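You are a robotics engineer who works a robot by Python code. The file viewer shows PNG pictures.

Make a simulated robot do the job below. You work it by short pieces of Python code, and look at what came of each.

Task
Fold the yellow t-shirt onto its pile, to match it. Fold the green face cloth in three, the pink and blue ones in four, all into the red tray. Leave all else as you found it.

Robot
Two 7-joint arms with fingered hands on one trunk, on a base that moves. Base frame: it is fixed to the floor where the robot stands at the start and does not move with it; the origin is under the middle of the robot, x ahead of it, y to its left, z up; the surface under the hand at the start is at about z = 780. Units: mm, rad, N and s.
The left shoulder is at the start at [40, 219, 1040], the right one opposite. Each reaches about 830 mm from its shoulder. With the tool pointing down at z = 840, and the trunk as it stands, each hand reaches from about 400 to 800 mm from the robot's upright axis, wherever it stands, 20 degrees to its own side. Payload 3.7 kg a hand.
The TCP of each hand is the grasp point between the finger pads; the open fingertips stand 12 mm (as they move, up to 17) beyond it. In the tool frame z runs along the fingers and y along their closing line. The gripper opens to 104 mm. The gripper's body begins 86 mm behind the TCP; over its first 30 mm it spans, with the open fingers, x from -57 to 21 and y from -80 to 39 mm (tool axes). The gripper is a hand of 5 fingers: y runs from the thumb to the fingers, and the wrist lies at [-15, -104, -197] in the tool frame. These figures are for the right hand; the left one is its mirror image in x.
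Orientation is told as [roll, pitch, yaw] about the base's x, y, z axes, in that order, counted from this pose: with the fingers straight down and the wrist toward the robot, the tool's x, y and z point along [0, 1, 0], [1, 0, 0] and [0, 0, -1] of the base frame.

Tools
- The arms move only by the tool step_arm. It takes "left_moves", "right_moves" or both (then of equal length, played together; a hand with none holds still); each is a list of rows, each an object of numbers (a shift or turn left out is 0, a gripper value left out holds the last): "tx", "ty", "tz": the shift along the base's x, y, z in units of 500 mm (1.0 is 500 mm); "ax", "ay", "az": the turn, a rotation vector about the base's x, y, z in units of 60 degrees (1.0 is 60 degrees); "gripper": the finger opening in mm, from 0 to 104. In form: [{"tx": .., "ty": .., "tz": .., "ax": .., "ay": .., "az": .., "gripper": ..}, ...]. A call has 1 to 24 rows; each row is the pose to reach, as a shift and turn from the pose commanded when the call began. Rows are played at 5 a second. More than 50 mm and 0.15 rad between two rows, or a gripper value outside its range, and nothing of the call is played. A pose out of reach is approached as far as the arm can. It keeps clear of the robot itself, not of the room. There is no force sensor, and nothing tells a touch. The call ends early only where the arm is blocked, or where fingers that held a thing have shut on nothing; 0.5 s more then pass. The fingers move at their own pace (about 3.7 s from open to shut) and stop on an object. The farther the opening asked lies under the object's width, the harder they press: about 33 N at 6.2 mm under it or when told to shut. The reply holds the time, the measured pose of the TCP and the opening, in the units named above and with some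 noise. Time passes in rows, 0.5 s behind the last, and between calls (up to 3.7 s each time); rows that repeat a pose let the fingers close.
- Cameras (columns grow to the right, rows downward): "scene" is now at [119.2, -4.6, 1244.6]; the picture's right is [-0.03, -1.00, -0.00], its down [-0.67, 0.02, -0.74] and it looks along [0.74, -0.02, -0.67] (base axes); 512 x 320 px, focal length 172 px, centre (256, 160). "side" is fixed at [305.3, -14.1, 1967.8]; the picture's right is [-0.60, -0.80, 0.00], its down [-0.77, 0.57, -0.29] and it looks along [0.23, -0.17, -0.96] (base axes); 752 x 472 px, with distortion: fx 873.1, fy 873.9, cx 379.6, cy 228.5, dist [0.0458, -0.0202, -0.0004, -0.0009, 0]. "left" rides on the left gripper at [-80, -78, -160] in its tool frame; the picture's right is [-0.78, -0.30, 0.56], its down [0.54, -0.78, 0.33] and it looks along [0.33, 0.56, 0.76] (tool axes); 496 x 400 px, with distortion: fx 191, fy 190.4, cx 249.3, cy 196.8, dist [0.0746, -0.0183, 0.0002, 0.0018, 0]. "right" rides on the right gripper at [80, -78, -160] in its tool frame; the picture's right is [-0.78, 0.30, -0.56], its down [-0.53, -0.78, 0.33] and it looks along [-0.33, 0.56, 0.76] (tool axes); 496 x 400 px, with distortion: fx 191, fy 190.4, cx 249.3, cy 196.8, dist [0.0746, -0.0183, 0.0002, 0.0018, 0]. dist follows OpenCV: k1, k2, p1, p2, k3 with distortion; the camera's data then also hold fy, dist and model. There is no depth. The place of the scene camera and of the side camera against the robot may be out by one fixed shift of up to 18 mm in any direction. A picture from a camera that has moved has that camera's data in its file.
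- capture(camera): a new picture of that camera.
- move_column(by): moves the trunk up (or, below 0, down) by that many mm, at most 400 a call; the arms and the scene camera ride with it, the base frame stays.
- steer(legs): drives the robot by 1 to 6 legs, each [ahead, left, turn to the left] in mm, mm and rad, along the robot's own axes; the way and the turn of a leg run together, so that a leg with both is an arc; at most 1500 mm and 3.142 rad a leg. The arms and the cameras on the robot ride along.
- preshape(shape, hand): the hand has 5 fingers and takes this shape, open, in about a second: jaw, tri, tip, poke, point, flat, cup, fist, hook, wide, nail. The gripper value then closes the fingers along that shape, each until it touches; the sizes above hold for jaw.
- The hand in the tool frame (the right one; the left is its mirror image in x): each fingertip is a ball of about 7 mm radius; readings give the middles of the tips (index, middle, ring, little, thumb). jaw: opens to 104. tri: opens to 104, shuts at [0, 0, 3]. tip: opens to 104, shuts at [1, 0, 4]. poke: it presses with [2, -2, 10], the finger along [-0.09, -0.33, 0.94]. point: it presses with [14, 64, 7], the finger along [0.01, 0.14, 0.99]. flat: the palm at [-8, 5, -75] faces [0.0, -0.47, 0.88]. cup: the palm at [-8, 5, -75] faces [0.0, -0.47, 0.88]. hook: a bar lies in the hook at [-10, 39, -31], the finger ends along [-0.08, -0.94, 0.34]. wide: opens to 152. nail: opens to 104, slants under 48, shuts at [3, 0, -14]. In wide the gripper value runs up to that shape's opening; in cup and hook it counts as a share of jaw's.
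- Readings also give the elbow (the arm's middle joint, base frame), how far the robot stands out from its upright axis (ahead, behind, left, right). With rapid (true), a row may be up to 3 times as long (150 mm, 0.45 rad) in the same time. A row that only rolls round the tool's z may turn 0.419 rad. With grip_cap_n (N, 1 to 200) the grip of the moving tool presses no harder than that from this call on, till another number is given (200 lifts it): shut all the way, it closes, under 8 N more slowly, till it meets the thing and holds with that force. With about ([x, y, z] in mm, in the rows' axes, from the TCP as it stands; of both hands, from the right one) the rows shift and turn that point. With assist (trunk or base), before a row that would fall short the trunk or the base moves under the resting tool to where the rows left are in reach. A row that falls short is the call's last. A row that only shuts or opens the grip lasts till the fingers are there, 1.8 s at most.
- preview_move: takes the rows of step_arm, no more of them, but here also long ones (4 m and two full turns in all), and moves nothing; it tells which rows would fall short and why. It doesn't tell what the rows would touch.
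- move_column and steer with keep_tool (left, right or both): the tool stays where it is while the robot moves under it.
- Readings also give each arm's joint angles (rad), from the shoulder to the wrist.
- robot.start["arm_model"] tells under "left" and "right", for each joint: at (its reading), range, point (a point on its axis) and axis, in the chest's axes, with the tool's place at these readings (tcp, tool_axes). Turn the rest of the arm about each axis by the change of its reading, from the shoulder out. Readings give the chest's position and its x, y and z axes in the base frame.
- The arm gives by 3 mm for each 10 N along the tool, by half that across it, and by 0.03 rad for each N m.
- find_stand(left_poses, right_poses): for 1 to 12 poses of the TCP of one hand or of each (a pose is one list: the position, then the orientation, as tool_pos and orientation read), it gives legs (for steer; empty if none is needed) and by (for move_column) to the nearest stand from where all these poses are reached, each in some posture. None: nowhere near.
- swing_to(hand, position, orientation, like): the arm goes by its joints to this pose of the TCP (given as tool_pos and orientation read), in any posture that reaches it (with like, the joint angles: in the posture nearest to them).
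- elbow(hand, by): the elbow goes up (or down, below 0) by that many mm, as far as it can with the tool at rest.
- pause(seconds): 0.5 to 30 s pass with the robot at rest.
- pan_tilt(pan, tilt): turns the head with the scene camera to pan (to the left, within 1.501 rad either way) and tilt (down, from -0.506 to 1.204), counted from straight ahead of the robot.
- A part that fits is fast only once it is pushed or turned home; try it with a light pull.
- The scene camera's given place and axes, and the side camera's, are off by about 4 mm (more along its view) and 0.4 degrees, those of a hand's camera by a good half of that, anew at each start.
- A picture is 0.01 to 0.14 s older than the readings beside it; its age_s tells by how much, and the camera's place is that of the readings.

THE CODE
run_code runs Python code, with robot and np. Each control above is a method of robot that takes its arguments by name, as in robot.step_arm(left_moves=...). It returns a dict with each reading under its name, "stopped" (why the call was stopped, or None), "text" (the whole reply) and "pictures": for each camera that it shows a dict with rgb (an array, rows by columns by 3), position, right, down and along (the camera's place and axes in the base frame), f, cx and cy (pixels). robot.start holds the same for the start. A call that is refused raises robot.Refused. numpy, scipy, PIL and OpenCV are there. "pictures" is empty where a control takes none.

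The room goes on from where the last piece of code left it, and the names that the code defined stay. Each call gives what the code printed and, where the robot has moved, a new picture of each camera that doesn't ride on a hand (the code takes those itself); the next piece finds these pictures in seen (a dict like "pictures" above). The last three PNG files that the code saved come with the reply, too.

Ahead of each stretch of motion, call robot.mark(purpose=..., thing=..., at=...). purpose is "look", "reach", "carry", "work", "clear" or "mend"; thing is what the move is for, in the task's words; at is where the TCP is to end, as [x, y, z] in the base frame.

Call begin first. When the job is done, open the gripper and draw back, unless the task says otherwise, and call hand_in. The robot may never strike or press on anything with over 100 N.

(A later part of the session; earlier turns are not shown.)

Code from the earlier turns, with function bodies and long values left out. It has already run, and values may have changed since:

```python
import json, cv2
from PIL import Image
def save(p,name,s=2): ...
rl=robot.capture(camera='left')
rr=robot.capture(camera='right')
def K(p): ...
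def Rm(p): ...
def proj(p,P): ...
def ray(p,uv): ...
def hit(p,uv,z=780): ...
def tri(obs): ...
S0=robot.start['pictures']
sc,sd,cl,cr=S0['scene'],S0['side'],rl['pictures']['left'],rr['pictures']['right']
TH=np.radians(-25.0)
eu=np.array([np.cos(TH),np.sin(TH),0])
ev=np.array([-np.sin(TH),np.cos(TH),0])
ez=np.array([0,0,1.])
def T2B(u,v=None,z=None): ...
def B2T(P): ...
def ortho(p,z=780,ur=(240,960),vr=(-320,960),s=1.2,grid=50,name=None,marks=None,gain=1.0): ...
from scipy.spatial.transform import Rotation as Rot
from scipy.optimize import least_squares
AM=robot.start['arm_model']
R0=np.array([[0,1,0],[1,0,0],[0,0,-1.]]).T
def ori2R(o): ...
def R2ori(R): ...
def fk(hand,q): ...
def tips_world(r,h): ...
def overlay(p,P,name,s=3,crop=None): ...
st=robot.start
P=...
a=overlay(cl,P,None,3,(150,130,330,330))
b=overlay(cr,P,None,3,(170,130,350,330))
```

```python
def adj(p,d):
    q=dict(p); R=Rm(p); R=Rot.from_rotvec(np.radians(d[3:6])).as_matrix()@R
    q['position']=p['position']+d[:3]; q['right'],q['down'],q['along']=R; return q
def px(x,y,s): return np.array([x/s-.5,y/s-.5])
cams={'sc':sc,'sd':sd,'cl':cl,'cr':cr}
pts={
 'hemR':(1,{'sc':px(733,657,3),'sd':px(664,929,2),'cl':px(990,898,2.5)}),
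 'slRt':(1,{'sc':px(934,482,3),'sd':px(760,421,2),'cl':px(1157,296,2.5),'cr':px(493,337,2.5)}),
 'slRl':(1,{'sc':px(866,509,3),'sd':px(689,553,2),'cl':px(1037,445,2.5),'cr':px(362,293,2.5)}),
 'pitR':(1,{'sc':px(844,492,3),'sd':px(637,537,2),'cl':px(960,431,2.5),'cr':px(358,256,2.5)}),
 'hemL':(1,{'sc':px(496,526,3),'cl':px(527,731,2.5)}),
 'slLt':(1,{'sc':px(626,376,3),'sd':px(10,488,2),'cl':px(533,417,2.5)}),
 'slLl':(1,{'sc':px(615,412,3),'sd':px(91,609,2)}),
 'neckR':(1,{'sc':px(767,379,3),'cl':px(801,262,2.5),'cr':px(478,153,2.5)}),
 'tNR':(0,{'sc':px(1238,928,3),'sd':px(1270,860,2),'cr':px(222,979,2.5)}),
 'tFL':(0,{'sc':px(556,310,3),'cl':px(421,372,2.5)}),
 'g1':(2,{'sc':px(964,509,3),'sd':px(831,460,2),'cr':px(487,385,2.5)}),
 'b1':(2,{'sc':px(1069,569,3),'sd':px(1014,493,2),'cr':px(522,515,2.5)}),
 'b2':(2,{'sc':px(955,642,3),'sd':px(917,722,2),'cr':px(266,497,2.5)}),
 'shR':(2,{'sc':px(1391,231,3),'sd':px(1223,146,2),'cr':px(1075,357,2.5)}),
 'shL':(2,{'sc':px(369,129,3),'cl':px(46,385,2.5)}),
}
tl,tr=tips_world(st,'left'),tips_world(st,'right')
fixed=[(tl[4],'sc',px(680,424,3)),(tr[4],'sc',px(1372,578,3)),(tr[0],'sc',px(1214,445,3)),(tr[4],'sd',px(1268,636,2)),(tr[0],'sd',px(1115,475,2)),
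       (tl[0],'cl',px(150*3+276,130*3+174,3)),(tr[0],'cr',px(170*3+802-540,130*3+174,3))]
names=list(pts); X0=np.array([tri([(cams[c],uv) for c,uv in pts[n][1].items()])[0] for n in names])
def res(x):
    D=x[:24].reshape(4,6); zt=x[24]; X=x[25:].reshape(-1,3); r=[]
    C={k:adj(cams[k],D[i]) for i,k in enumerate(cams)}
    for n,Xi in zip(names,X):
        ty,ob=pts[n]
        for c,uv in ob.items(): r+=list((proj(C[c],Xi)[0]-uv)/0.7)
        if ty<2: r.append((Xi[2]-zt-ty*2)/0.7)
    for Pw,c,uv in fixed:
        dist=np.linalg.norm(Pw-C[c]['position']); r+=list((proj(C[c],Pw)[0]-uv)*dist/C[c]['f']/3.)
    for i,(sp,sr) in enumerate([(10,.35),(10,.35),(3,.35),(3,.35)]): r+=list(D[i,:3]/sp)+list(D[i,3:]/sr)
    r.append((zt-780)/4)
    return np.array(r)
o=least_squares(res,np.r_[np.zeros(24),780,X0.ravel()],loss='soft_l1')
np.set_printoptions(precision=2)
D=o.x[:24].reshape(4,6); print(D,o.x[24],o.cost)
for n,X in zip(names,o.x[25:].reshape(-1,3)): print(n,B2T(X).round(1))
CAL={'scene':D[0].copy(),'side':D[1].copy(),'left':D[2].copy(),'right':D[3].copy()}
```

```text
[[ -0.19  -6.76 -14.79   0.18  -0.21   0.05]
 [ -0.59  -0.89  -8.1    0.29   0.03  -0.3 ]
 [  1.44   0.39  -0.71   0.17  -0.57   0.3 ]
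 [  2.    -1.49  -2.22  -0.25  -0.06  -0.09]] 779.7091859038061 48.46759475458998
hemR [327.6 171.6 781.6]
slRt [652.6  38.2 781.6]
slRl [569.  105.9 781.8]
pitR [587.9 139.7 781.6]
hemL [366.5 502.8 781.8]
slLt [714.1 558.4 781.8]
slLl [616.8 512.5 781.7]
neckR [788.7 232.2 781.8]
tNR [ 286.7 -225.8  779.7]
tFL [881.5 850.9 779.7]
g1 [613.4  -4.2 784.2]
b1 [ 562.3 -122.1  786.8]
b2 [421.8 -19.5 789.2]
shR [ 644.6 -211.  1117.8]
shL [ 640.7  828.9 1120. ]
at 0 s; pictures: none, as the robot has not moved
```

```python
def C(p,name): return adj(p,CAL[name])
def crop(p,box,s,name=None):
    im=Image.fromarray(p['rgb']).crop(box); im=im.resize((int(im.width*s),int(im.height*s)),Image.BICUBIC)
    if name: im.save(name)
    return np.array(im)
crop(sc,(100,100,215,180),11,'a.png')
ortho(C(sc,'scene'),z=810,ur=(280,800),vr=(540,900),s=2,name='b.png')
print(B2T(hit(C(sc,'scene'),[px(765,918,3),px(660,950,3),px(865,955,3)],250)))
print(B2T(hit(C(sc,'scene'),[px(497,738,3),px(482,690,3)],0)))
crop(sc,(70,150,430,320),4,'c.png');
def ik(hand,P,R,q0,w=0.02):
    lo,hi=np.array(AM[hand]['range']).T
    def f(q):
        p,Rq,_,_=fk(hand,q)
        return np.r_[(p-P)/100,Rot.from_matrix(Rq@R.T).as_rotvec()*2,w*(q-q0)]
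    o=least_squares(f,np.clip(q0,lo+.03,hi-.03),bounds=(lo+.02,hi-.02),max_nfev=60)
    p,Rq,_,_=fk(hand,o.x)
    return o.x,np.linalg.norm(p-P),np.linalg.norm(Rot.from_matrix(Rq@R.T).as_rotvec())
print(robot.preview_move(right_moves=[{'tx':.1,'ty':.5,'tz':-.4}])['text'])
```

```text
[[230.22  96.   250.  ]
 [139.69 218.44 250.  ]
 [249.08 -49.32 250.  ]]
[[308.53 802.48   0.  ]
 [380.56 921.9    0.  ]]
every row is in reach
right fingertips at the last pose, as now bent (base frame): [[452.0, -93.0, 798.0], [453.0, -110.0, 797.0], [453.0, -127.0, 801.0], [451.0, -142.0, 819.0], [335.0, -99.0, 799.0]]
at 0 s; pictures: scene, side, a.png, b.png, c.png
```

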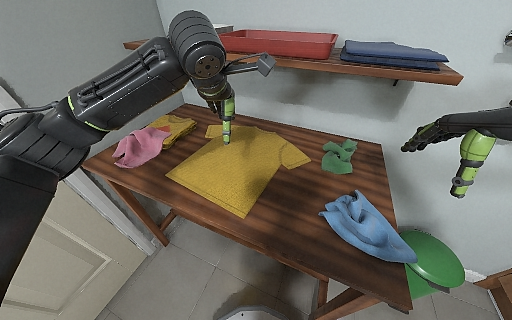

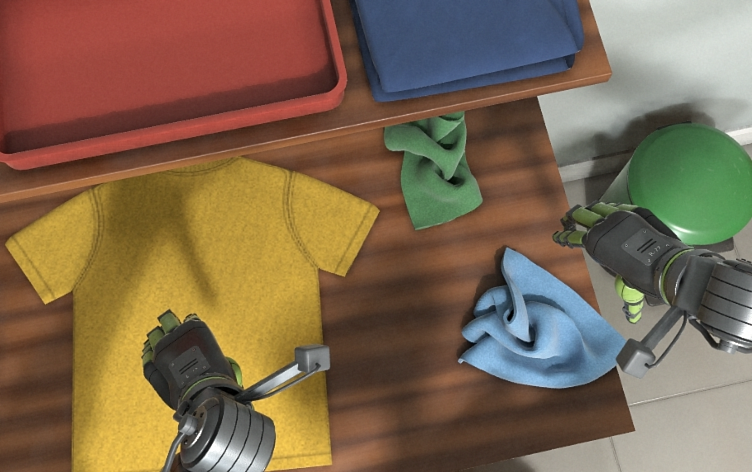

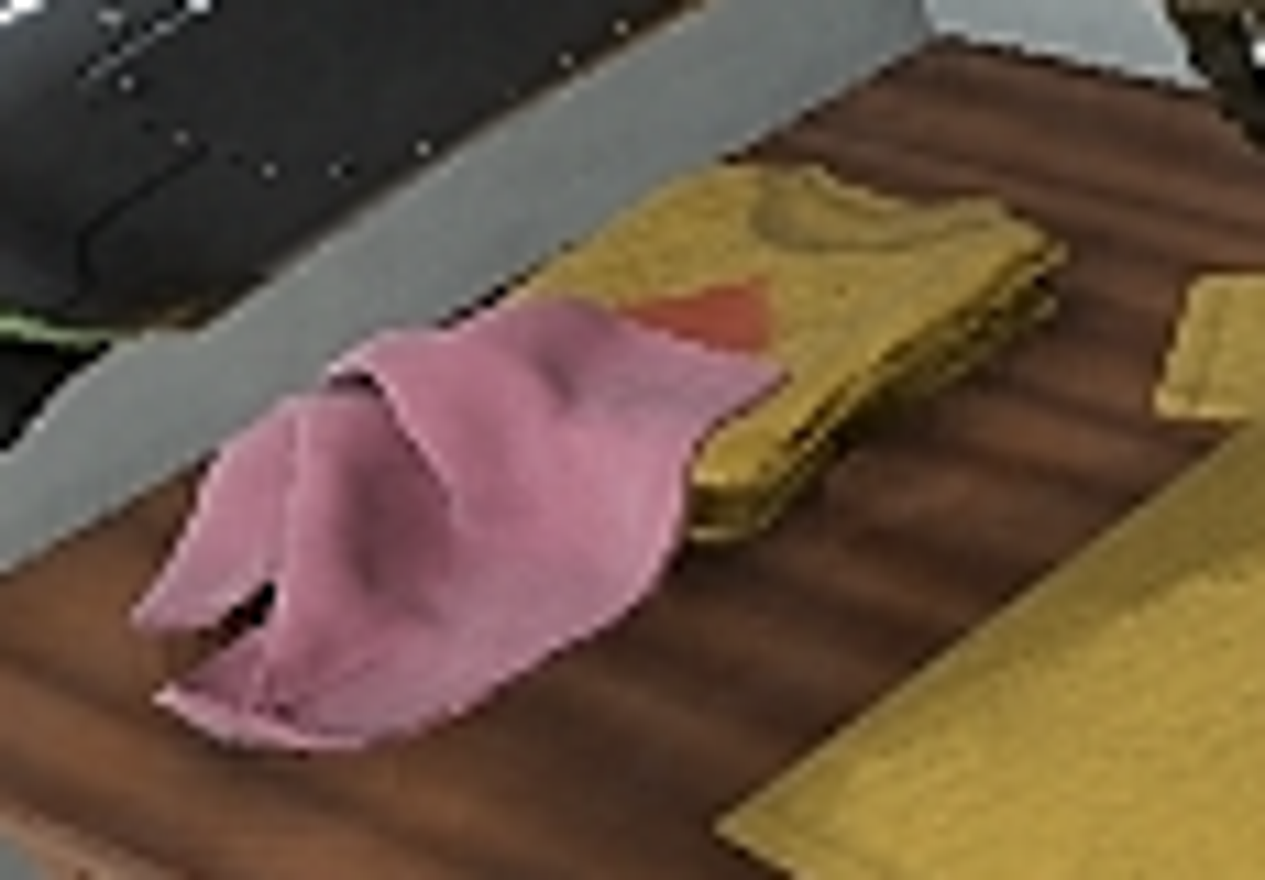

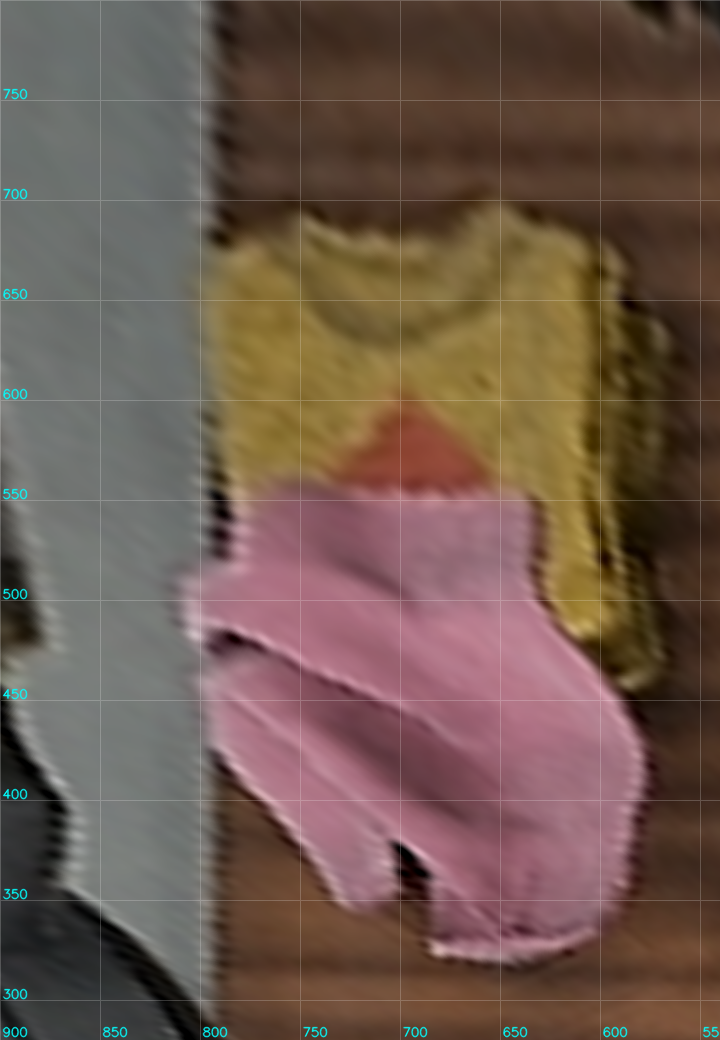

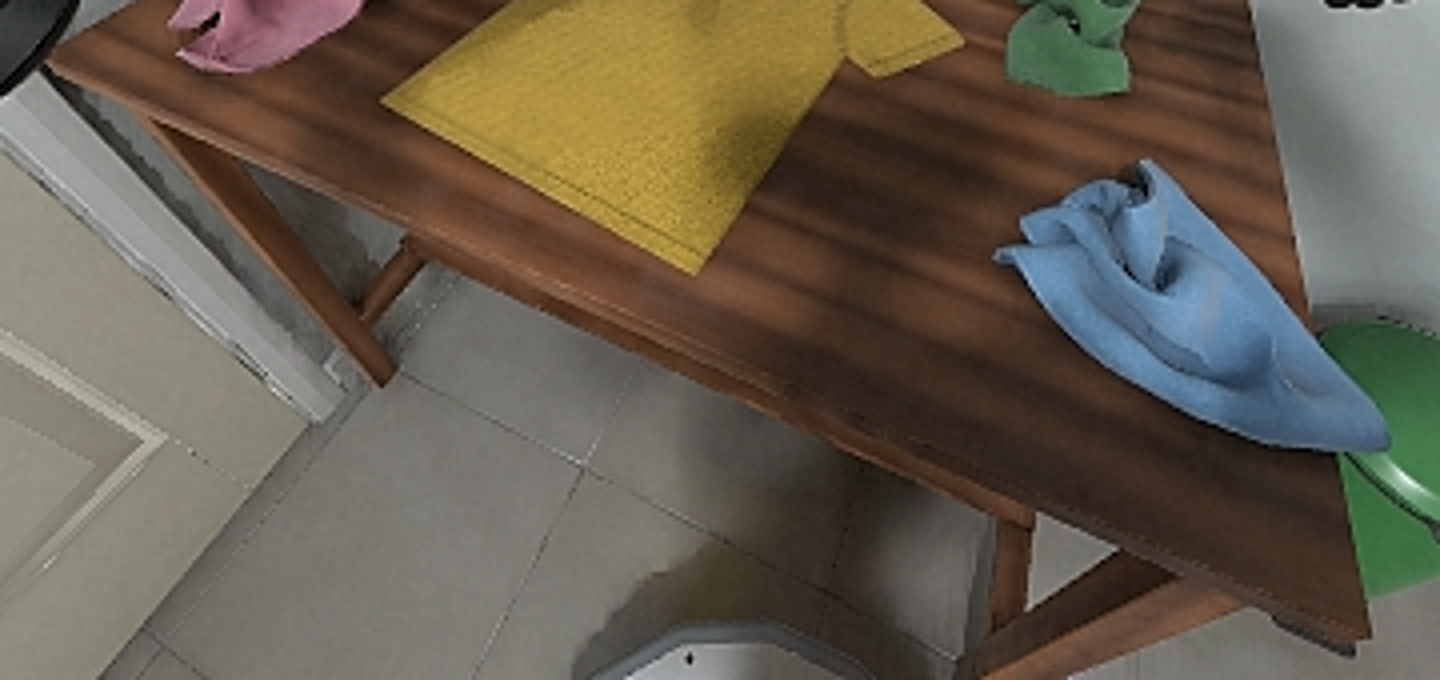

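```python
import time
def _rod(a,t):
    x,y,z=a; c,s=np.cos(t),np.sin(t); C_=1-c
    return np.array([[c+x*x*C_,x*y*C_-z*s,x*z*C_+y*s],[y*x*C_+z*s,c+y*y*C_,y*z*C_-x*s],[z*x*C_-y*s,z*y*C_+x*s,c+z*z*C_]])
_M={h:dict(ax=np.array(AM[h]['axis'])/np.linalg.norm(AM[h]['axis'],axis=1,keepdims=True),pt=np.array(AM[h]['point']),at=np.array(AM[h]['at']),tcp=np.array(AM[h]['tcp']),R=np.array(AM[h]['tool_axes']).T,lo=np.array(AM[h]['range'])[:,0],hi=np.array(AM[h]['range'])[:,1]) for h in ('left','right')}
def fk(hand,q):
    m=_M[hand]; R=np.eye(3); t=np.zeros(3); pts=np.zeros((7,3)); axs=np.zeros((7,3))
    for i in range(7):
        p=m['pt'][i]; pts[i]=R@p+t; axs[i]=R@m['ax'][i]
        Ri=_rod(m['ax'][i],q[i]-m['at'][i]); t=R@(p-Ri@p)+t; R=R@Ri
    return R@m['tcp']+t,R@m['R'],pts,axs
def rv(R): return cv2.Rodrigues(np.ascontiguousarray(R))[0].ravel()
def ik(hand,P,R,q0,it=60):
    m=_M[hand]; q=np.clip(np.array(q0,float),m['lo']+.03,m['hi']-.03)
    for k in range(it):
        p,Rq,pts,axs=fk(hand,q); e=np.r_[(P-p)/300,rv(R@Rq.T)]
        if np.abs(e).max()<5e-4: break
        J=np.vstack([np.cross(axs,p-pts).T/300,axs.T]); n=np.linalg.norm(e)
        if n>.4: e=e*.4/n
        w=np.ones(7)
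        for _ in range(3):
            Jw=J*w; dq=w*(Jw.T@np.linalg.solve(Jw@Jw.T+1e-3*np.eye(6),e))
            bad=((q+dq<m['lo']+.03)|(q+dq>m['hi']-.03))&(w>0)
            if not bad.any(): break
            w[bad]=0
        q=np.clip(q+dq,m['lo']+.03,m['hi']-.03)
    p,Rq,pts,axs=fk(hand,q)
    return q,np.linalg.norm(P-p),np.linalg.norm(rv(R@Rq.T))
def Ryp(yaw=0,pitch=0,roll=0):
    # yaw about z; pitch>0: fingers point forward; roll>0: about the forward axis (fingers swing to the left)
    return Rot.from_euler('ZYX',[yaw,-pitch,roll],degrees=True).as_matrix()@R0
def ikpath(hand,q,P,R,n=10):
    p0,Ra,_,_=fk(hand,q); w=rv(R@Ra.T)
    for k in range(1,n+1):
        q,e,er=ik(hand,p0+(P-p0)*k/n,Rot.from_rotvec(w*k/n).as_matrix()@Ra,q,25)
    return q,e,er
t0=time.time()
for hand,sg in (('right',1),('left',-1)):
  q0=np.array(st[hand+'_joint angles'])
  for cz in (1039,1140):
    print(hand,'chest z',cz)
    for y in (-200,0,200):
        row=[]
        for yaw in (-60,-30,0,45,90,135,180):
            ok=[]
            q1,e,er=ikpath(hand,q0,np.array([560,y*sg,790-cz]),Ryp(0))
            q1,e,er=ikpath(hand,q1,np.array([560,y*sg,790-cz]),Ryp(yaw*sg*.999))
            for xs in (range(560,960,40),range(520,160,-40)):
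                q=q1
                for x in xs:
                    q,e,er=ik(hand,np.array([x,y*sg,790-cz]),Ryp(yaw*sg),q,25)
                    if e<3 and er<.02: ok.append(x)
            row.append(f"{yaw}:{min(ok)}-{max(ok)}" if ok else f"{yaw}:none")
        print('  inward y',y,row)
print(time.time()-t0)
```

```text
right chest z 1039
  inward y -200 ['-60:320-680', '-30:400-720', '0:400-720', '45:360-440', '90:none', '135:none', '180:none']
  inward y 0 ['-60:200-600', '-30:200-680', '0:280-720', '45:320-600', '90:240-280', '135:none', '180:none']
  inward y 200 ['-60:none', '-30:none', '0:320-520', '45:200-560', '90:200-320', '135:none', '180:none']
right chest z 1140
  inward y -200 ['-60:280-680', '-30:320-720', '0:360-720', '45:280-480', '90:none', '135:none', '180:none']
  inward y 0 ['-60:200-600', '-30:200-640', '0:200-680', '45:280-600', '90:200-320', '135:none', '180:none']
  inward y 200 ['-60:none', '-30:none', '0:280-520', '45:200-560', '90:200-320', '135:none', '180:none']
left chest z 1039
  inward y -200 ['-60:320-680', '-30:400-720', '0:400-720', '45:360-680', '90:240-600', '135:200-560', '180:200-520']
  inward y 0 ['-60:360-600', '-30:280-680', '0:280-720', '45:320-680', '90:240-600', '135:200-520', '180:200-480']
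  inward y 200 ['-60:none', '-30:none', '0:320-520', '45:200-600', '90:200-520', '135:200-400', '180:none']
left chest z 1140
  inward y -200 ['-60:320-680', '-30:320-720', '0:360-720', '45:280-680', '90:200-600', '135:200-520', '180:200-520']
  inward y 0 ['-60:360-600', '-30:240-640', '0:200-680', '45:240-680', '90:200-600', '135:200-520', '180:480-480']
  inward y 200 ['-60:none', '-30:none', '0:280-520', '45:200-560', '90:200-520', '135:200-400', '180:none']
16.08337378501892
at 0 s; pictures: none, as the robot has not moved
```

```python
robot.mark(purpose='look',thing='the way to the yellow t-shirt',at=st['left_tool_pos'])
r=robot.pan_tilt(pan=1.35,tilt=0.85)
p=robot.capture(camera='scene')['pictures']['scene']; print({k:v for k,v in p.items() if k!='rgb'})
save(p,'a.png',3); scL=p
```

```text
{'position': array([  41.2,   86.9, 1233.6]), 'right': array([ 0.98, -0.22, -0.  ]), 'down': array([-0.17, -0.73, -0.66]), 'along': array([ 0.14,  0.65, -0.75]), 'f': 171.6, 'cx': 256.0, 'cy': 160.0, 'age_s': 0.1}
at 2 s; pictures: scene, side, a.png
```

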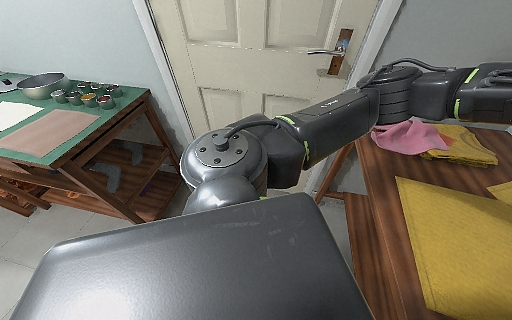

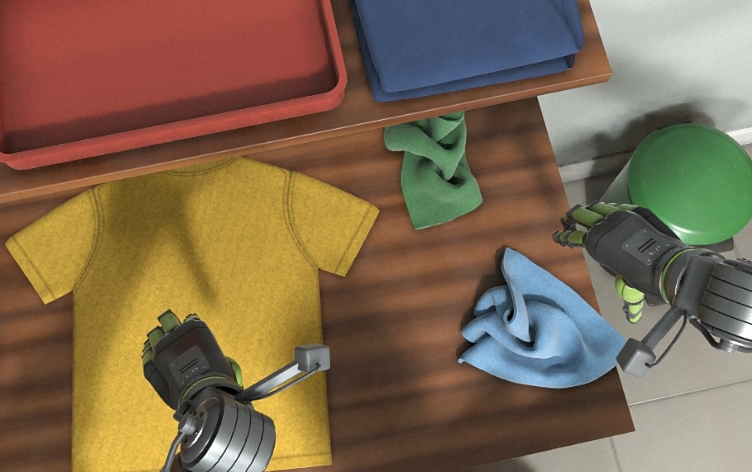

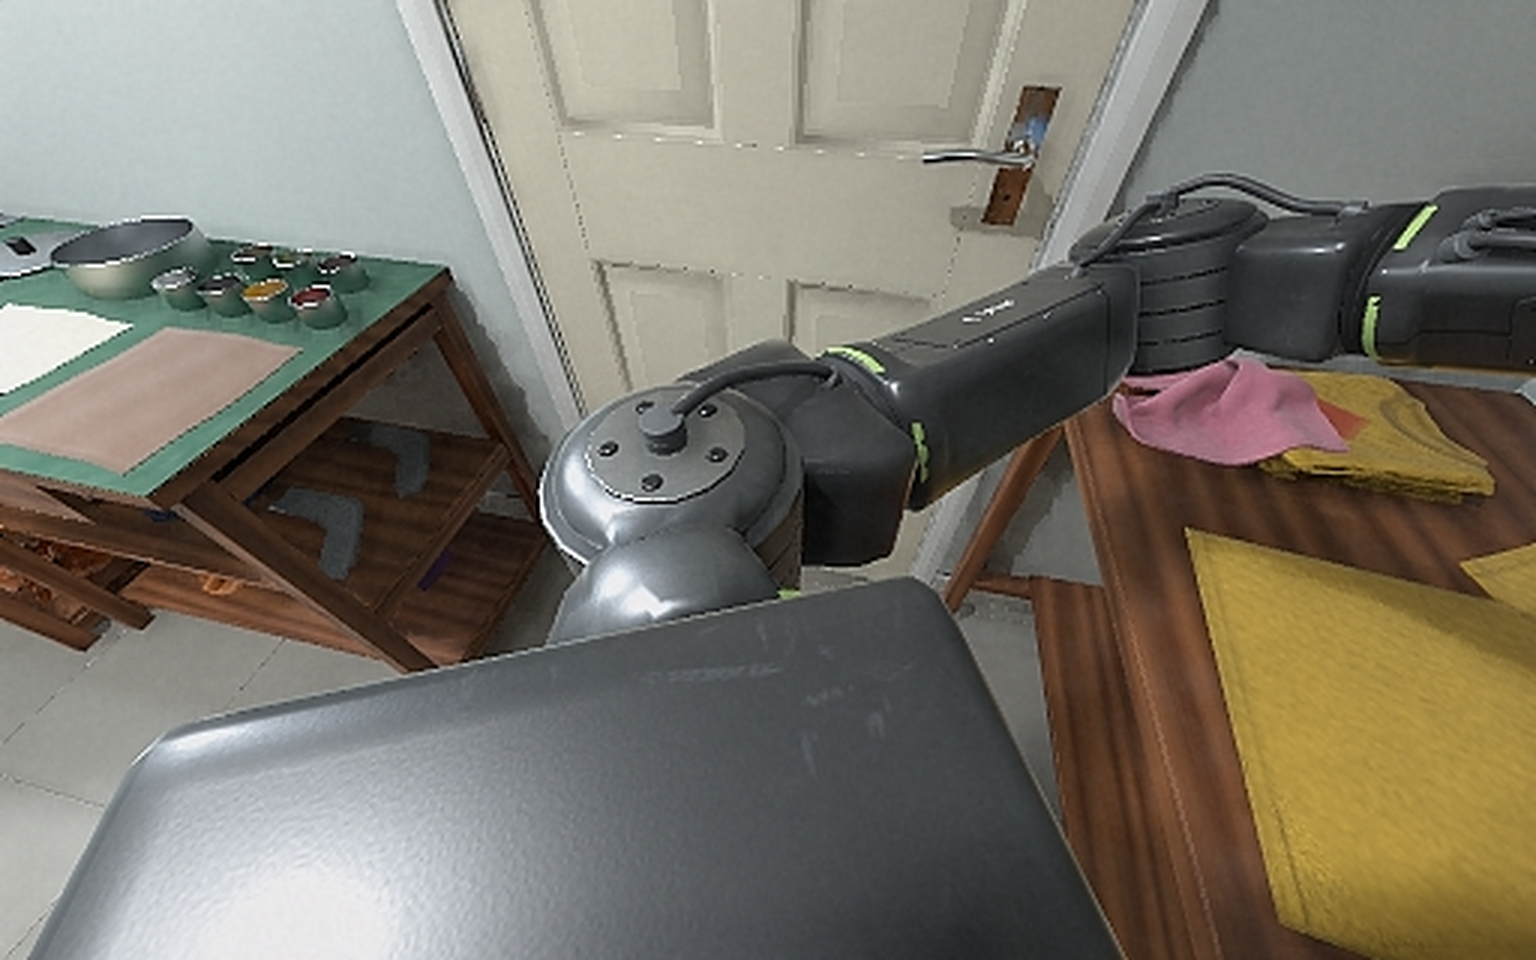

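```python
def hitv(p,uv,v):
    d=ray(p,uv)[0]; t=(v-p['position']@ev)/(d@ev); return p['position']+d*t
def hitu(p,uv,u):
    d=ray(p,uv)[0]; t=(u-p['position']@eu)/(d@eu); return p['position']+d*t
p=C(scL,'scene')
print('my table near-left',B2T(hit(p,px(1060,415,3))), 'hemL',B2T(hit(p,px(1186,527,3),782)),'hemR',B2T(hit(p,px(1278,918,3),782)))
X=B2T(hitv(p,px(450,265,3),855)); print('other table far corner',X)
print('other near corner',B2T(hit(p,px(147,497,3),X[2])))
print('handle',B2T(hitv(p,px(925,157,3),810)),B2T(hitv(p,px(1030,160,3),810)))
print('leg foot',B2T(hit(p,px(945,612,3),0)))
print('low board',B2T(hitv(p,px(1030,578,3),800)),B2T(hitu(p,px(1030,578,3),330)),B2T(hitu(p,px(1060,800,3),330)))
for z in (0,150,250): print(z,B2T(hit(p,[px(1030,578,3),px(1060,800,3)],z)).tolist())
p0=C(sc,'scene')
print('pile near right top',B2T(tri([(p0,(100+700/11-.5,100+470/11-.5)),(p,px(1287,455,3))])[0]))
print('pile far right top',tri([(p0,(100+1045/11-.5,100+235/11-.5)),(p,px(1490,465,3))]),B2T(tri([(p0,(100+1045/11-.5,100+235/11-.5)),(p,px(1490,465,3))])[0]))
print('pink corner',B2T(tri([(p0,(100+790/11-.5,100+368/11-.5)),(p,px(1349,451,3))])[0]))
print('print tip',B2T(tri([(p0,(100+768/11-.5,100+277/11-.5)),(p,px(1367,420,3))])[0]))
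crop(scL,(360,105,512,180),9,'a.png');
```

```text
my table near-left [262.72 655.41 780.  ] hemL [363.9  494.89 782.  ] hemR [324.91 166.43 782.  ]
other table far corner [-750.83  855.    775.89]
other near corner [-748.45  300.21  775.89]
handle [  38.55  810.   1012.07] [ 156.62  810.   1016.64]
leg foot [317.06 793.     0.  ]
low board [451.81 800.   205.9 ] [330.   607.16 481.  ] [330.   286.34 481.11]
0 [[542.9858252809828, 944.3363328745808, 0.0], [543.0664690333756, 414.4050445236057, 0.0]]
150 [[476.5657399081871, 839.1878819062409, 150.0], [476.63645872807575, 374.47593309089524, 150.0]]
250 [[432.28568299298996, 769.0889145940142, 250.0000000000001], [432.34978519120915, 347.8565254690882, 250.0]]
pile near right top [473.34 593.   821.3 ]
pile far right top (array([919.4, 282.8, 791.5]), [6.0, 6.0]) [713.74 644.86 791.5 ]
pink corner [530.31 602.14 829.4 ]
print tip [595.71 682.17 815.2 ]
at 2 s; pictures: a.png
```

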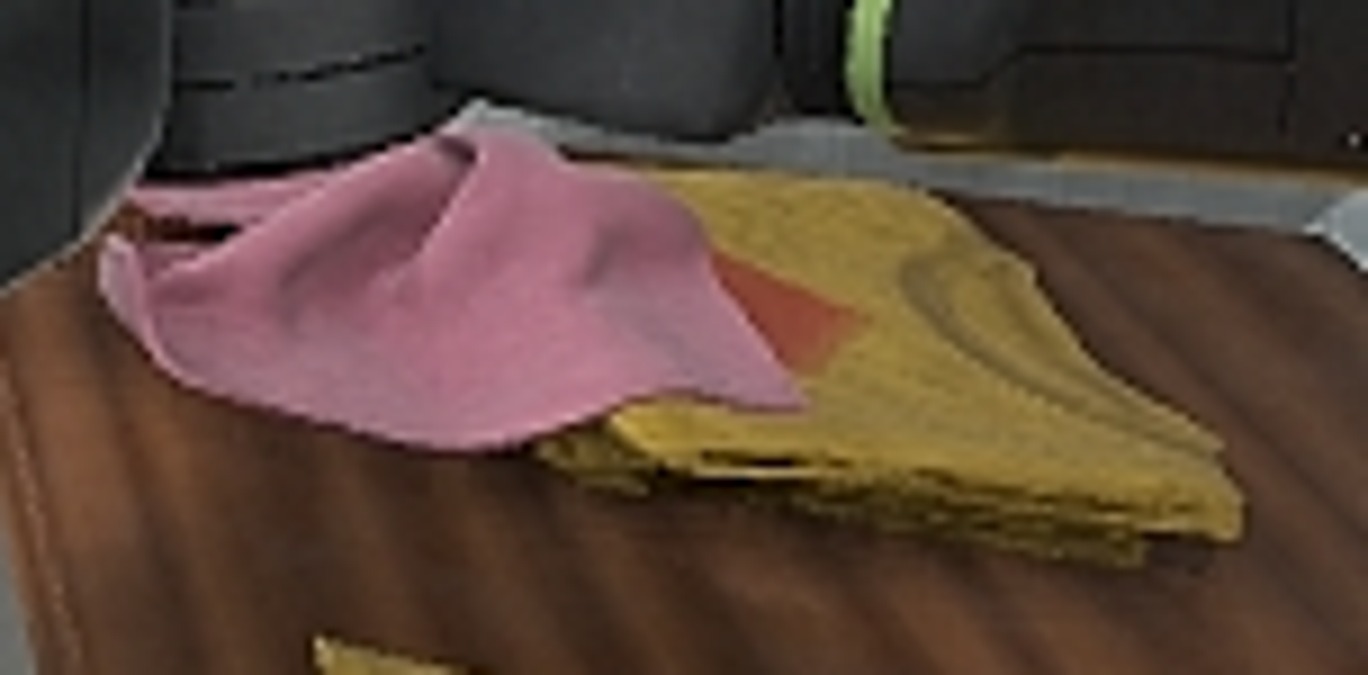

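```python
def leg_to(r,u,v,hd):
    x,y,h=r['robot x, y, heading']; P=T2B(u,v,0)[:2]-[x,y]
    D=np.array([[np.cos(h),np.sin(h)],[-np.sin(h),np.cos(h)]])@P; th=TH+np.radians(hd)-h
    if abs(th)<1e-4: return [float(D[0]),float(D[1]),0.0]
    V=np.array([[np.sin(th),-(1-np.cos(th))],[1-np.cos(th),np.sin(th)]])/th
    a=np.linalg.solve(V,D); return [float(a[0]),float(a[1]),float(th)]
def show(r):
    x,y,h=r['robot x, y, heading']; print('t',r['clock'],'stopped',r['stopped'],'base',B2T([x,y,0])[:2].round(1),round(np.degrees(h-TH),2),'chest z',r['chest position'][2])
    for hd in ('left','right'):
        e=Rot.from_matrix(Rot.from_euler('z',-TH).as_matrix()@ori2R(r[hd+'_orientation'])@R0.T).as_euler('ZYX',degrees=True)*[1,-1,1]
        print(' ',hd,B2T(r[hd+'_tool_pos']).round(1),'ypr',e.round(1),'open',r[hd+'_opening'],'elbow',B2T(r[hd+'_elbow']).round(0),'q',np.round(r[hd+'_joint angles'],2))
lg=leg_to(r,30,240,0); print(lg)
robot.mark(purpose='reach',thing='yellow t-shirt',at=T2B(548,288,989).round().tolist())
r=robot.pan_tilt(pan=0.1,tilt=0.82)
r=robot.steer(legs=[lg]); show(r); print(r['text'])
def cap(n): return robot.capture(camera=n)['pictures'][n]
s1=cap('scene'); l1=cap('left'); r1=cap('right'); d1=cap('side')
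save(s1,'a.png',3)
```

```text
[85.60386479125782, 230.47836571018294, -0.4343323129985824]
t 6.0 stopped None base [ 30.7 242.5] 0.65 chest z 1038.9
  left [549.  295.5 989.3] ypr [0.4 0.3 0.4] open 103.7 elbow [ 370.  565. 1062.] q [ 1.62  0.38 -1.14  1.72  1.03 -1.8   1.15]
  right [ 377.9 -104.1 1000.2] ypr [ 0.5 -0.3  0.5] open 103.7 elbow [ 105. -292. 1029.] q [ 0.6   1.48  0.13  2.27 -1.58  1.69 -2.45]
clock: 6.0
left_tool_pos: [622.5, 35.8, 989.3]
left_orientation: [0.007, -0.005, -0.43]
left_opening: 103.7
left_shape: jaw
left_fingertips: [[-5.9, 58.0, 3.5], [10.7, 59.2, 4.1], [28.3, 60.0, -0.2], [43.6, 57.4, -18.6], [0.1, -60.1, 1.7]]
left_joint angles: [1.62, 0.379, -1.143, 1.719, 1.03, -1.805, 1.152]
left_elbow: [574.1, 356.0, 1061.9]
right_tool_pos: [298.5, -254.1, 1000.2]
right_orientation: [0.009, 0.005, -0.428]
right_opening: 103.7
right_shape: jaw
right_fingertips: [[5.1, 57.9, 3.1], [-10.8, 58.6, 4.0], [-27.3, 59.5, 0.1], [-43.2, 57.0, -18.6], [-0.3, -58.6, 2.3]]
right_joint angles: [0.597, 1.48, 0.126, 2.269, -1.58, 1.688, -2.449]
right_elbow: [-27.9, -309.2, 1028.9]
trunk travel left (down, up): [-277.0, 195.0]
robot x, y, heading: [130.3, 206.8, -0.425]
stands out: [600.0, 410.0, 390.0, 610.0]
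chest position: [131.6, 206.0, 1038.9]
chest axes: [[0.9089, -0.4171, -0.0012], [0.4171, 0.9089, 0.0009], [0.0007, -0.0013, 1.0]]
head pan, tilt: [0.099, 0.822]
at 6 s; pictures: scene, side, a.png
```

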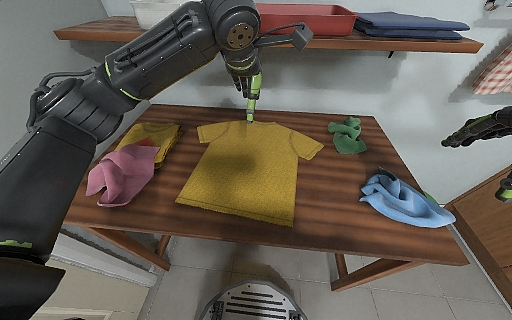

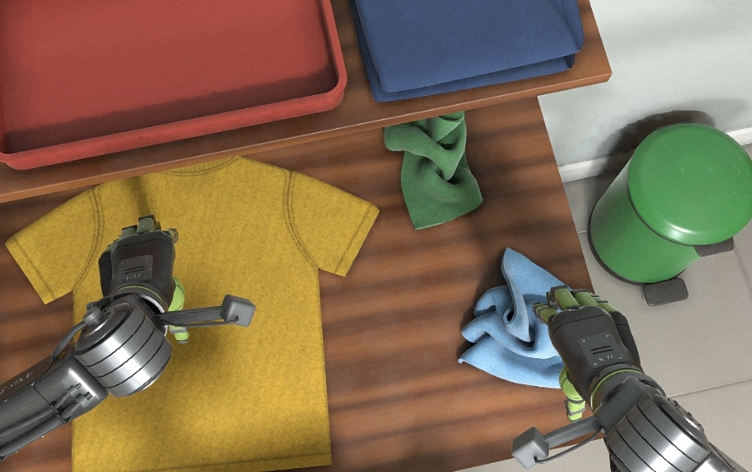

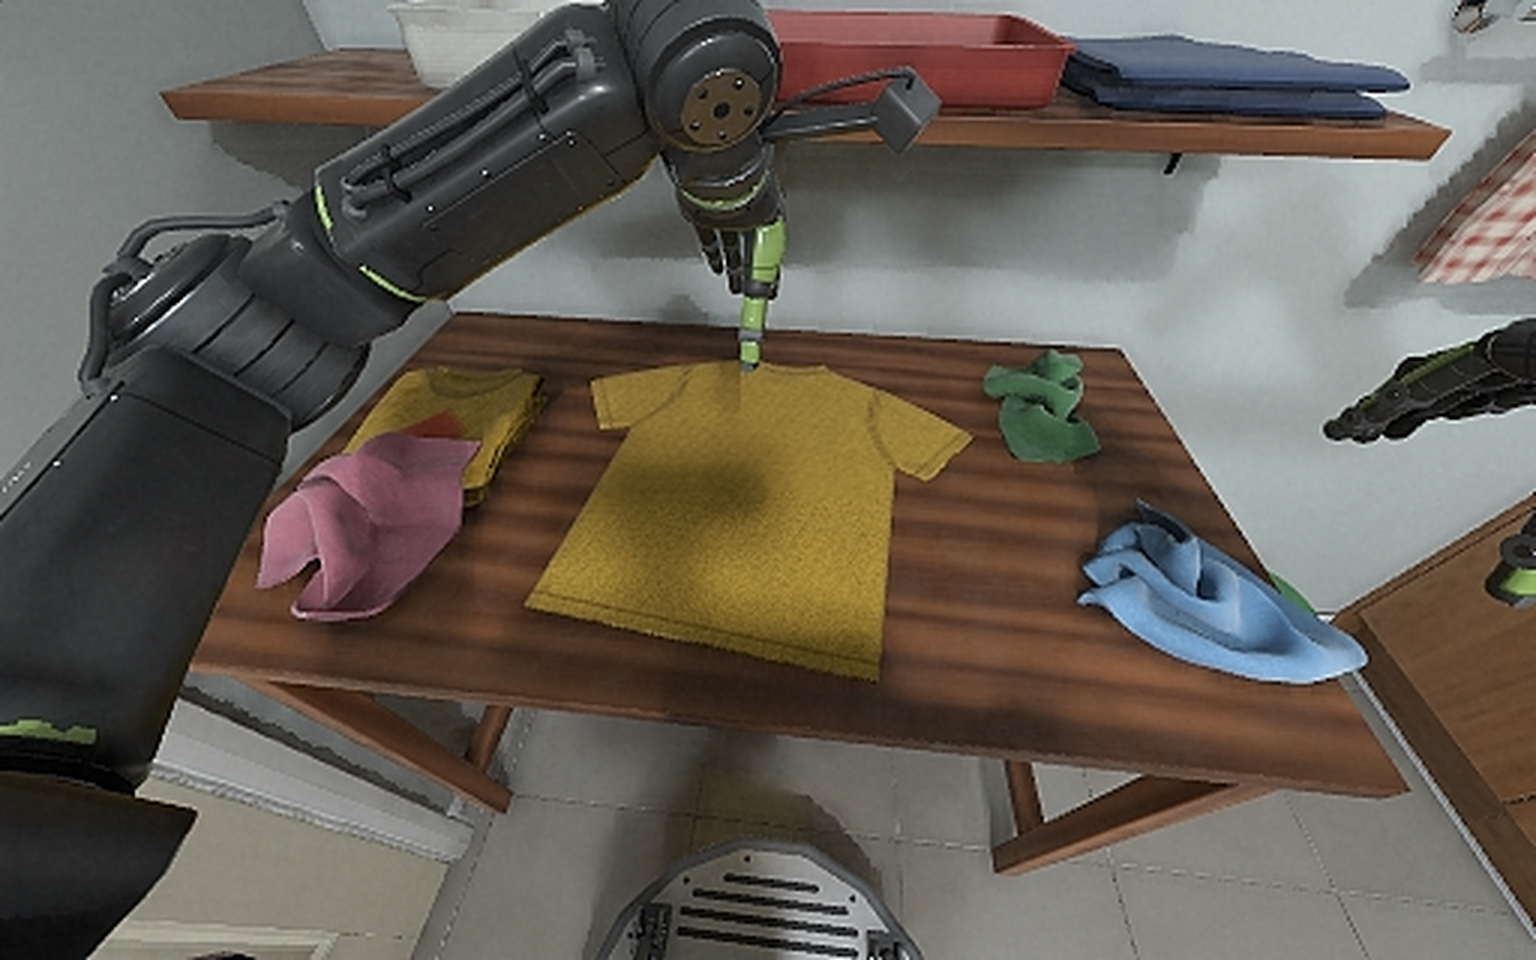

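```python
save(l1,'a.png',2.5); save(r1,'b.png',2.5)
crop(s1,(75,110,195,215),10,'c.png');
rs1=r
```

```text
at 6 s; pictures: a.png, b.png, c.png
```

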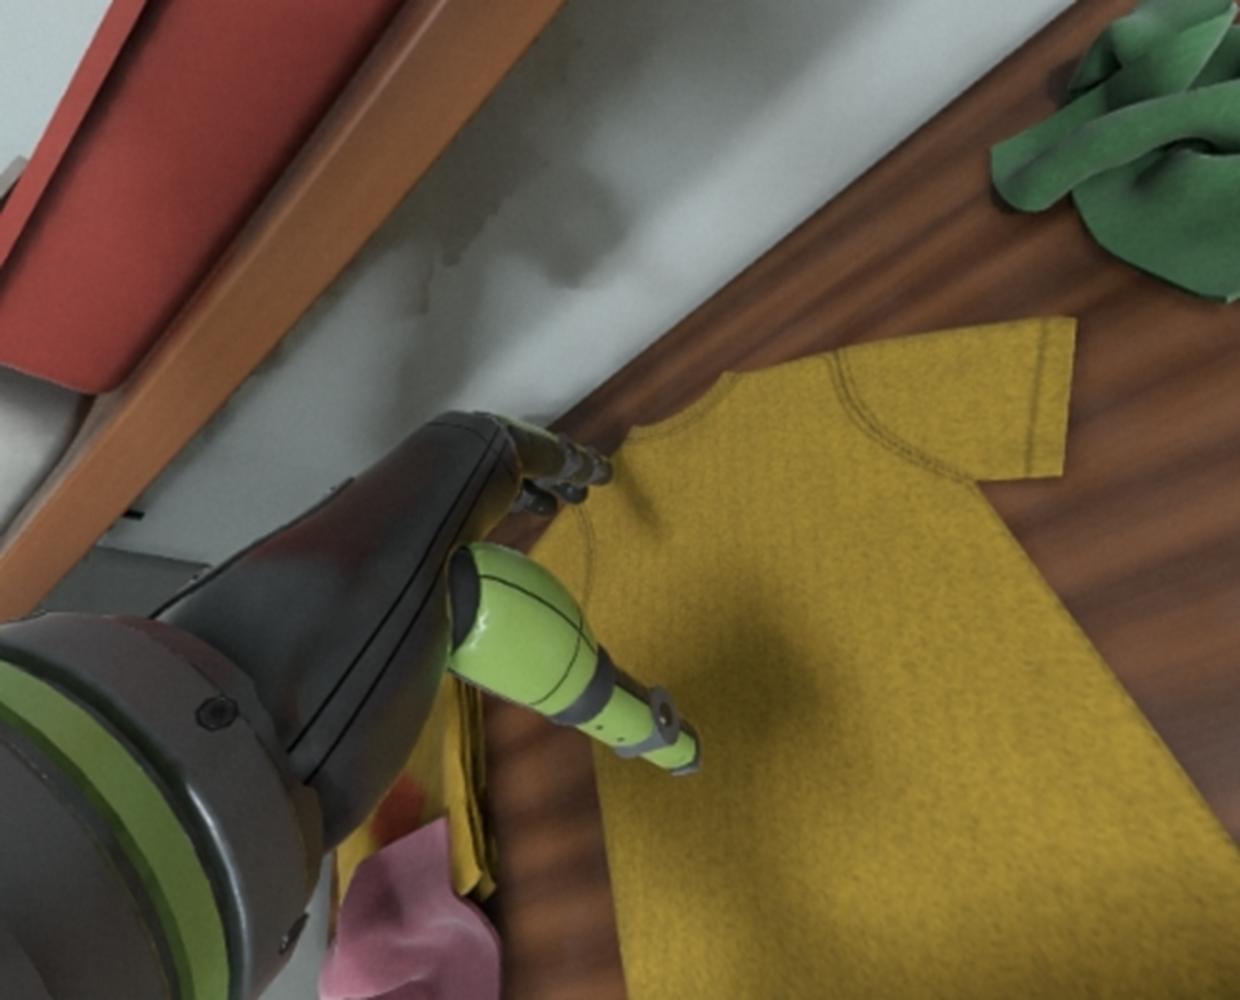

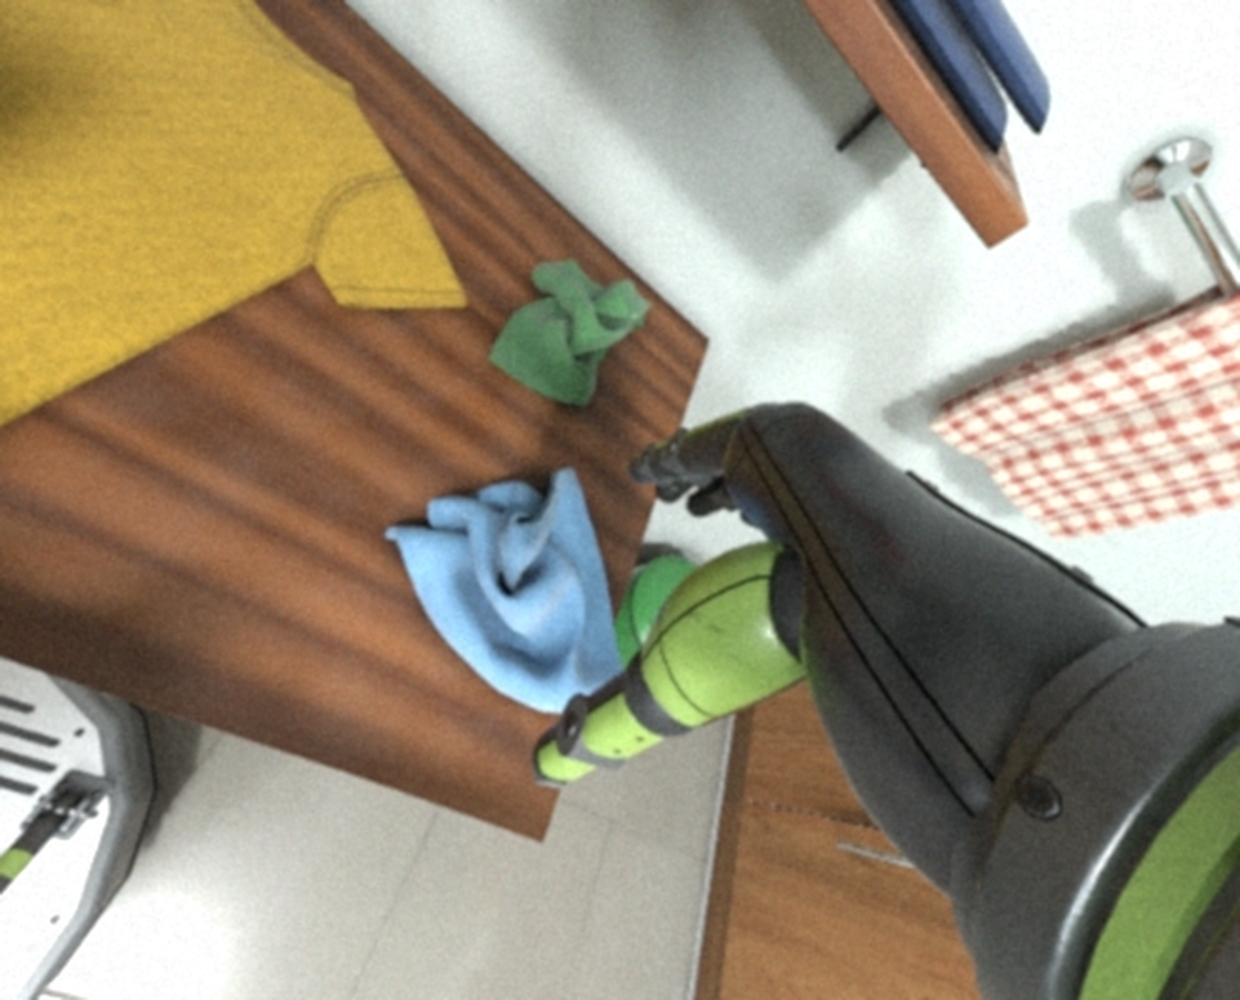

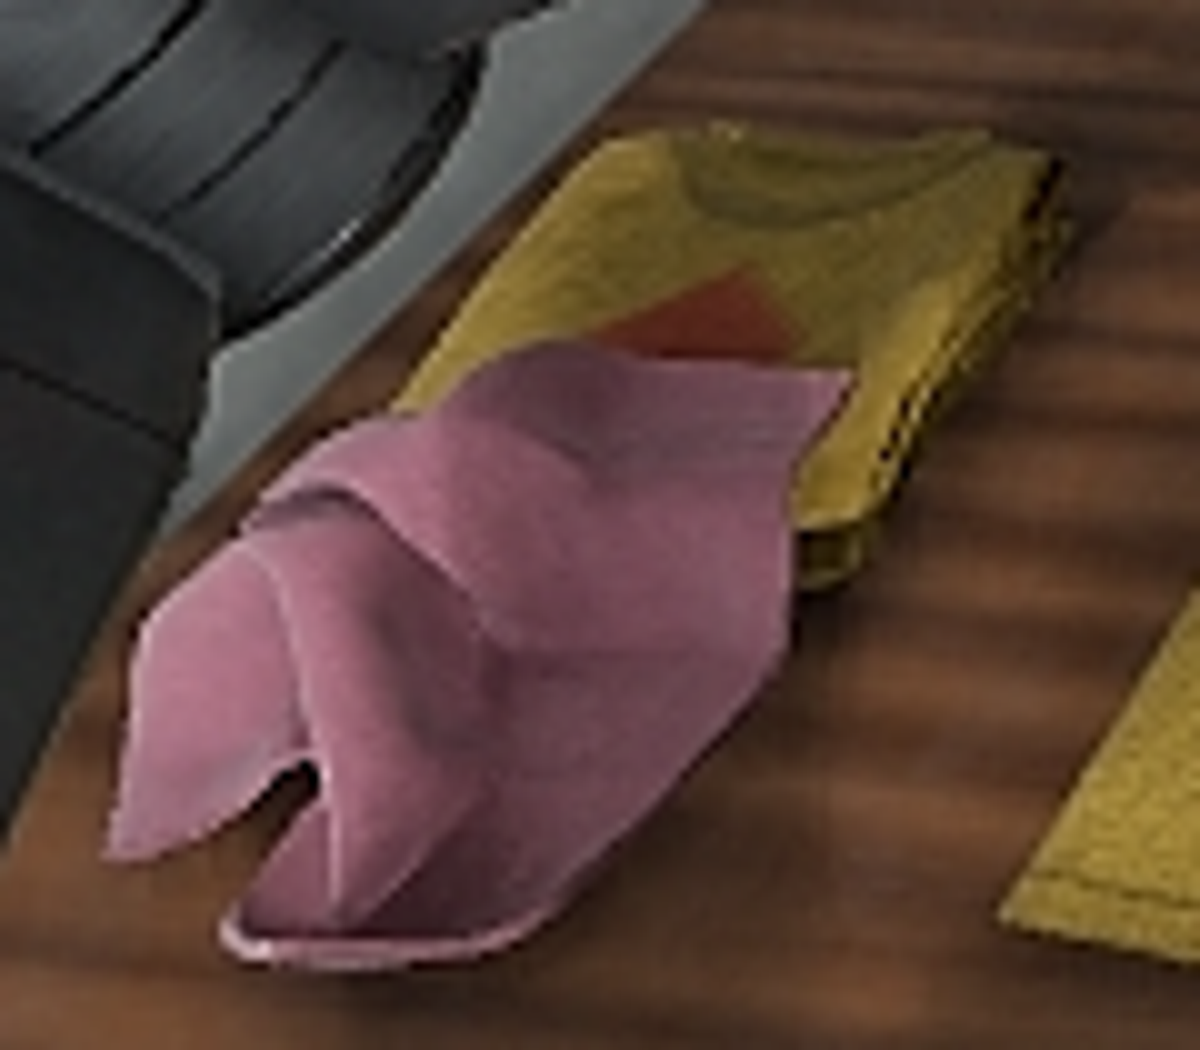

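```python
def adjc(p,d):   # shift and turn in the camera's own axes
    q=dict(p); R=Rm(p); q['position']=p['position']+d[:3]@R
    R=Rot.from_rotvec(np.radians(d[3:6])).as_matrix()@R; q['right'],q['down'],q['along']=R; return q
def odo(p,o,c):  # planar correction about c
    q=dict(p); Rz=Rot.from_euler('z',o[2],degrees=True).as_matrix()
    q['position']=Rz@(p['position']-c)+c+[o[0],o[1],0]; q['right'],q['down'],q['along']=Rm(p)@Rz.T; return q
cams={'sc':(sc,0,0),'sd':(sd,1,0),'cl':(cl,2,0),'cr':(cr,3,0),'sL':(scL,0,0),'s1':(s1,0,1),'l1':(l1,2,1),'r1':(r1,3,1)}
add={'hemR':{'s1':px(878,682,3)},'hemL':{'s1':px(525,605,3),'sL':px(1185,527,3)},
 'slRt':{'s1':px(973,437,3),'l1':px(1077,318,2.5),'r1':px(468,307,2.5)},
 'slRl':{'s1':px(927,482,3),'l1':px(1062,475,2.5),'r1':px(339,305,2.5)},
 'pitR':{'s1':px(895,469,3),'l1':px(977,483,2.5),'r1':px(314,266,2.5)},
 'slLt':{'s1':px(590,381,3)},'slLl':{'s1':px(597,430,3),'sL':px(1459,563,3)},
 'neckR':{'s1':px(826,366,3),'l1':px(724,371,2.5),'r1':px(351,82,2.5)},
 'tNR':{'s1':px(1409,790,3),'r1':px(542,843,2.5)},'tFL':{'s1':px(455,312,3)},
 'shR':{'s1':px(1452,130,3),'r1':px(1028,225,2.5)},'shL':{'s1':px(159,94,3)},
 'b2':{'s1':px(1077,601,3),'r1':px(386,534,2.5)}}
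for k,v in add.items(): pts[k][1].update(v)
pts['tFR']=(0,{'sc':px(1144,433,3),'s1':px(1121,349,3),'r1':px(708,340,2.5)})
pts['shRb']=(2,{'sc':px(1371,256,3),'s1':px(1430,158,3),'cr':px(1024,380,2.5),'r1':px(991,248,2.5)})
pts['pinkc']=(2,{'sc':np.array([100+790/11-.5,100+368/11-.5]),'s1':np.array([75+85.7-.5,110+37.2-.5]),'l1':px(446,816,2.5),'sL':np.array([360+808/9-.5,105+406/9-.5])})
pts['print']=(2,{'sc':np.array([100+770/11-.5,100+276/11-.5]),'s1':np.array([75+74.7-.5,110+26.2-.5]),'sL':np.array([360+868/9-.5,105+318/9-.5])})
tl1,tr1=tips_world(rs1,'left'),tips_world(rs1,'right')
fx=[(a,0,b,c) for a,b,c in fixed]+[(tl1[4],1,'s1',px(750,362,3)),(tr1[0],1,'s1',px(1336,429,3)),(tr1[4],1,'s1',px(1507,588,3)),(tr1[4],1,'sd',np.array([574.5,413.5])),(tl1[4],1,'sd',np.array([180,335.]))]
names=list(pts); X0=np.array([tri([(cams[c][0],uv) for c,uv in pts[n][1].items()])[0] for n in names])
c1=np.array([130.3,206.8,0])
def mk(x,mode):
    D=x[:24].reshape(4,6); O=x[25:28]; Cc={}
    for k,(p,i,s) in cams.items():
        if i==1: q=adj(p,D[i])
        elif i==0 and mode=='world': q=adj(p,D[i])
        elif i==0 and mode=='robot':
            d=D[i].copy(); d[:3]=Rot.from_euler('z',-0.428*s).apply(d[:3]); q=adj(p,d)
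        else: q=adjc(p,D[i])
        Cc[k]=odo(q,O,c1) if s else q
    return Cc
def res(x,mode):
    D=x[:24].reshape(4,6); zt=x[24]; O=x[25:28]; X=x[28:].reshape(-1,3); r=[]; Cc=mk(x,mode)
    for n,Xi in zip(names,X):
        ty,ob=pts[n]
        for c,uv in ob.items(): r+=list((proj(Cc[c],Xi)[0]-uv)/0.7)
        if ty<2: r.append((Xi[2]-zt-ty*2)/0.7)
    for Pw,s,c,uv in fx:
        if s: Pw=Rot.from_euler('z',O[2],degrees=True).apply(Pw-c1)+c1+[O[0],O[1],0]
        dist=np.linalg.norm(Pw-Cc[c]['position']); r+=list((proj(Cc[c],Pw)[0]-uv)*dist/Cc[c]['f']/3.)
    for i,(sp,sr) in enumerate([(10,.4),(10,.4),(3,.4),(3,.4)]): r+=list(D[i,:3]/sp)+list(D[i,3:]/sr)
    r.append((zt-780)/4); r+=list(O/[8,8,1])
    return np.array(r)
sol={}
for mode in ('world','robot','cam'):
    o=least_squares(res,np.r_[np.zeros(24),780,0,0,0,X0.ravel()],loss='soft_l1',args=(mode,),x_scale='jac',max_nfev=30); sol[mode]=o
    print(mode,o.cost,o.x[24],o.x[25:28]); print(o.x[:24].reshape(4,6))
mode=min(sol,key=lambda m:sol[m].cost); o=sol[mode]
for n,X in zip(names,o.x[28:].reshape(-1,3)): print(n,B2T(X).round(1))
```

```text
world 61.88738112166978 780.3065929571454 [ 0.71  0.49 -0.11]
[[ -0.57  -5.12 -16.89   0.03  -0.46   0.19]
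 [  0.05  -1.88 -12.18   0.26  -0.01  -0.31]
 [ -0.45  -0.71   1.65   0.14  -0.79   0.43]
 [ -1.63  -0.49   2.6   -0.26  -0.55   0.08]]
robot 61.64931133693567 780.4885446548725 [ 1.75  0.68 -0.15]
[[  0.98  -7.08 -17.71   0.03  -0.35   0.27]
 [ -0.27  -1.46 -14.79   0.19  -0.01  -0.23]
 [  0.27  -0.76   1.71   0.15  -0.79   0.51]
 [ -1.47  -0.81   3.78  -0.28  -0.55   0.14]]
cam 61.87539777995199 779.794620224742 [ 1.47  0.74 -0.12]
[[  8.26  10.32  11.53   0.2   -0.13   0.11]
 [ -0.92  -2.33 -11.79   0.23   0.09  -0.23]
 [  0.22  -1.15   1.49   0.19  -0.63   0.36]
 [ -1.    -0.55   4.15  -0.29  -0.37   0.06]]
hemR [329.  169.2 782.4]
slRt [653.4  36.7 782.4]
slRl [569.7 104.3 782.7]
pitR [588.5 137.7 782. ]
hemL [366.8 497.4 782.5]
slLt [713.2 554.  782.6]
slLl [616.9 508.1 782.6]
neckR [789.4 230.3 782.7]
tNR [ 289.2 -225.7  780.4]
tFL [876.7 842.3 780.5]
g1 [613.8  -5.2 786. ]
b1 [ 563.  -122.3  788.8]
b2 [423.5 -20.6 788.3]
shR [ 643.8 -209.4 1119. ]
shL [ 639.4  826.5 1116.6]
tFR [ 884.7 -222.8  780.5]
shRb [ 643.4 -209.3 1101.4]
pinkc [532.9 603.4 827.4]
print [602.4 686.2 811.9]
at 6 s; pictures: none, as the robot has not moved
```

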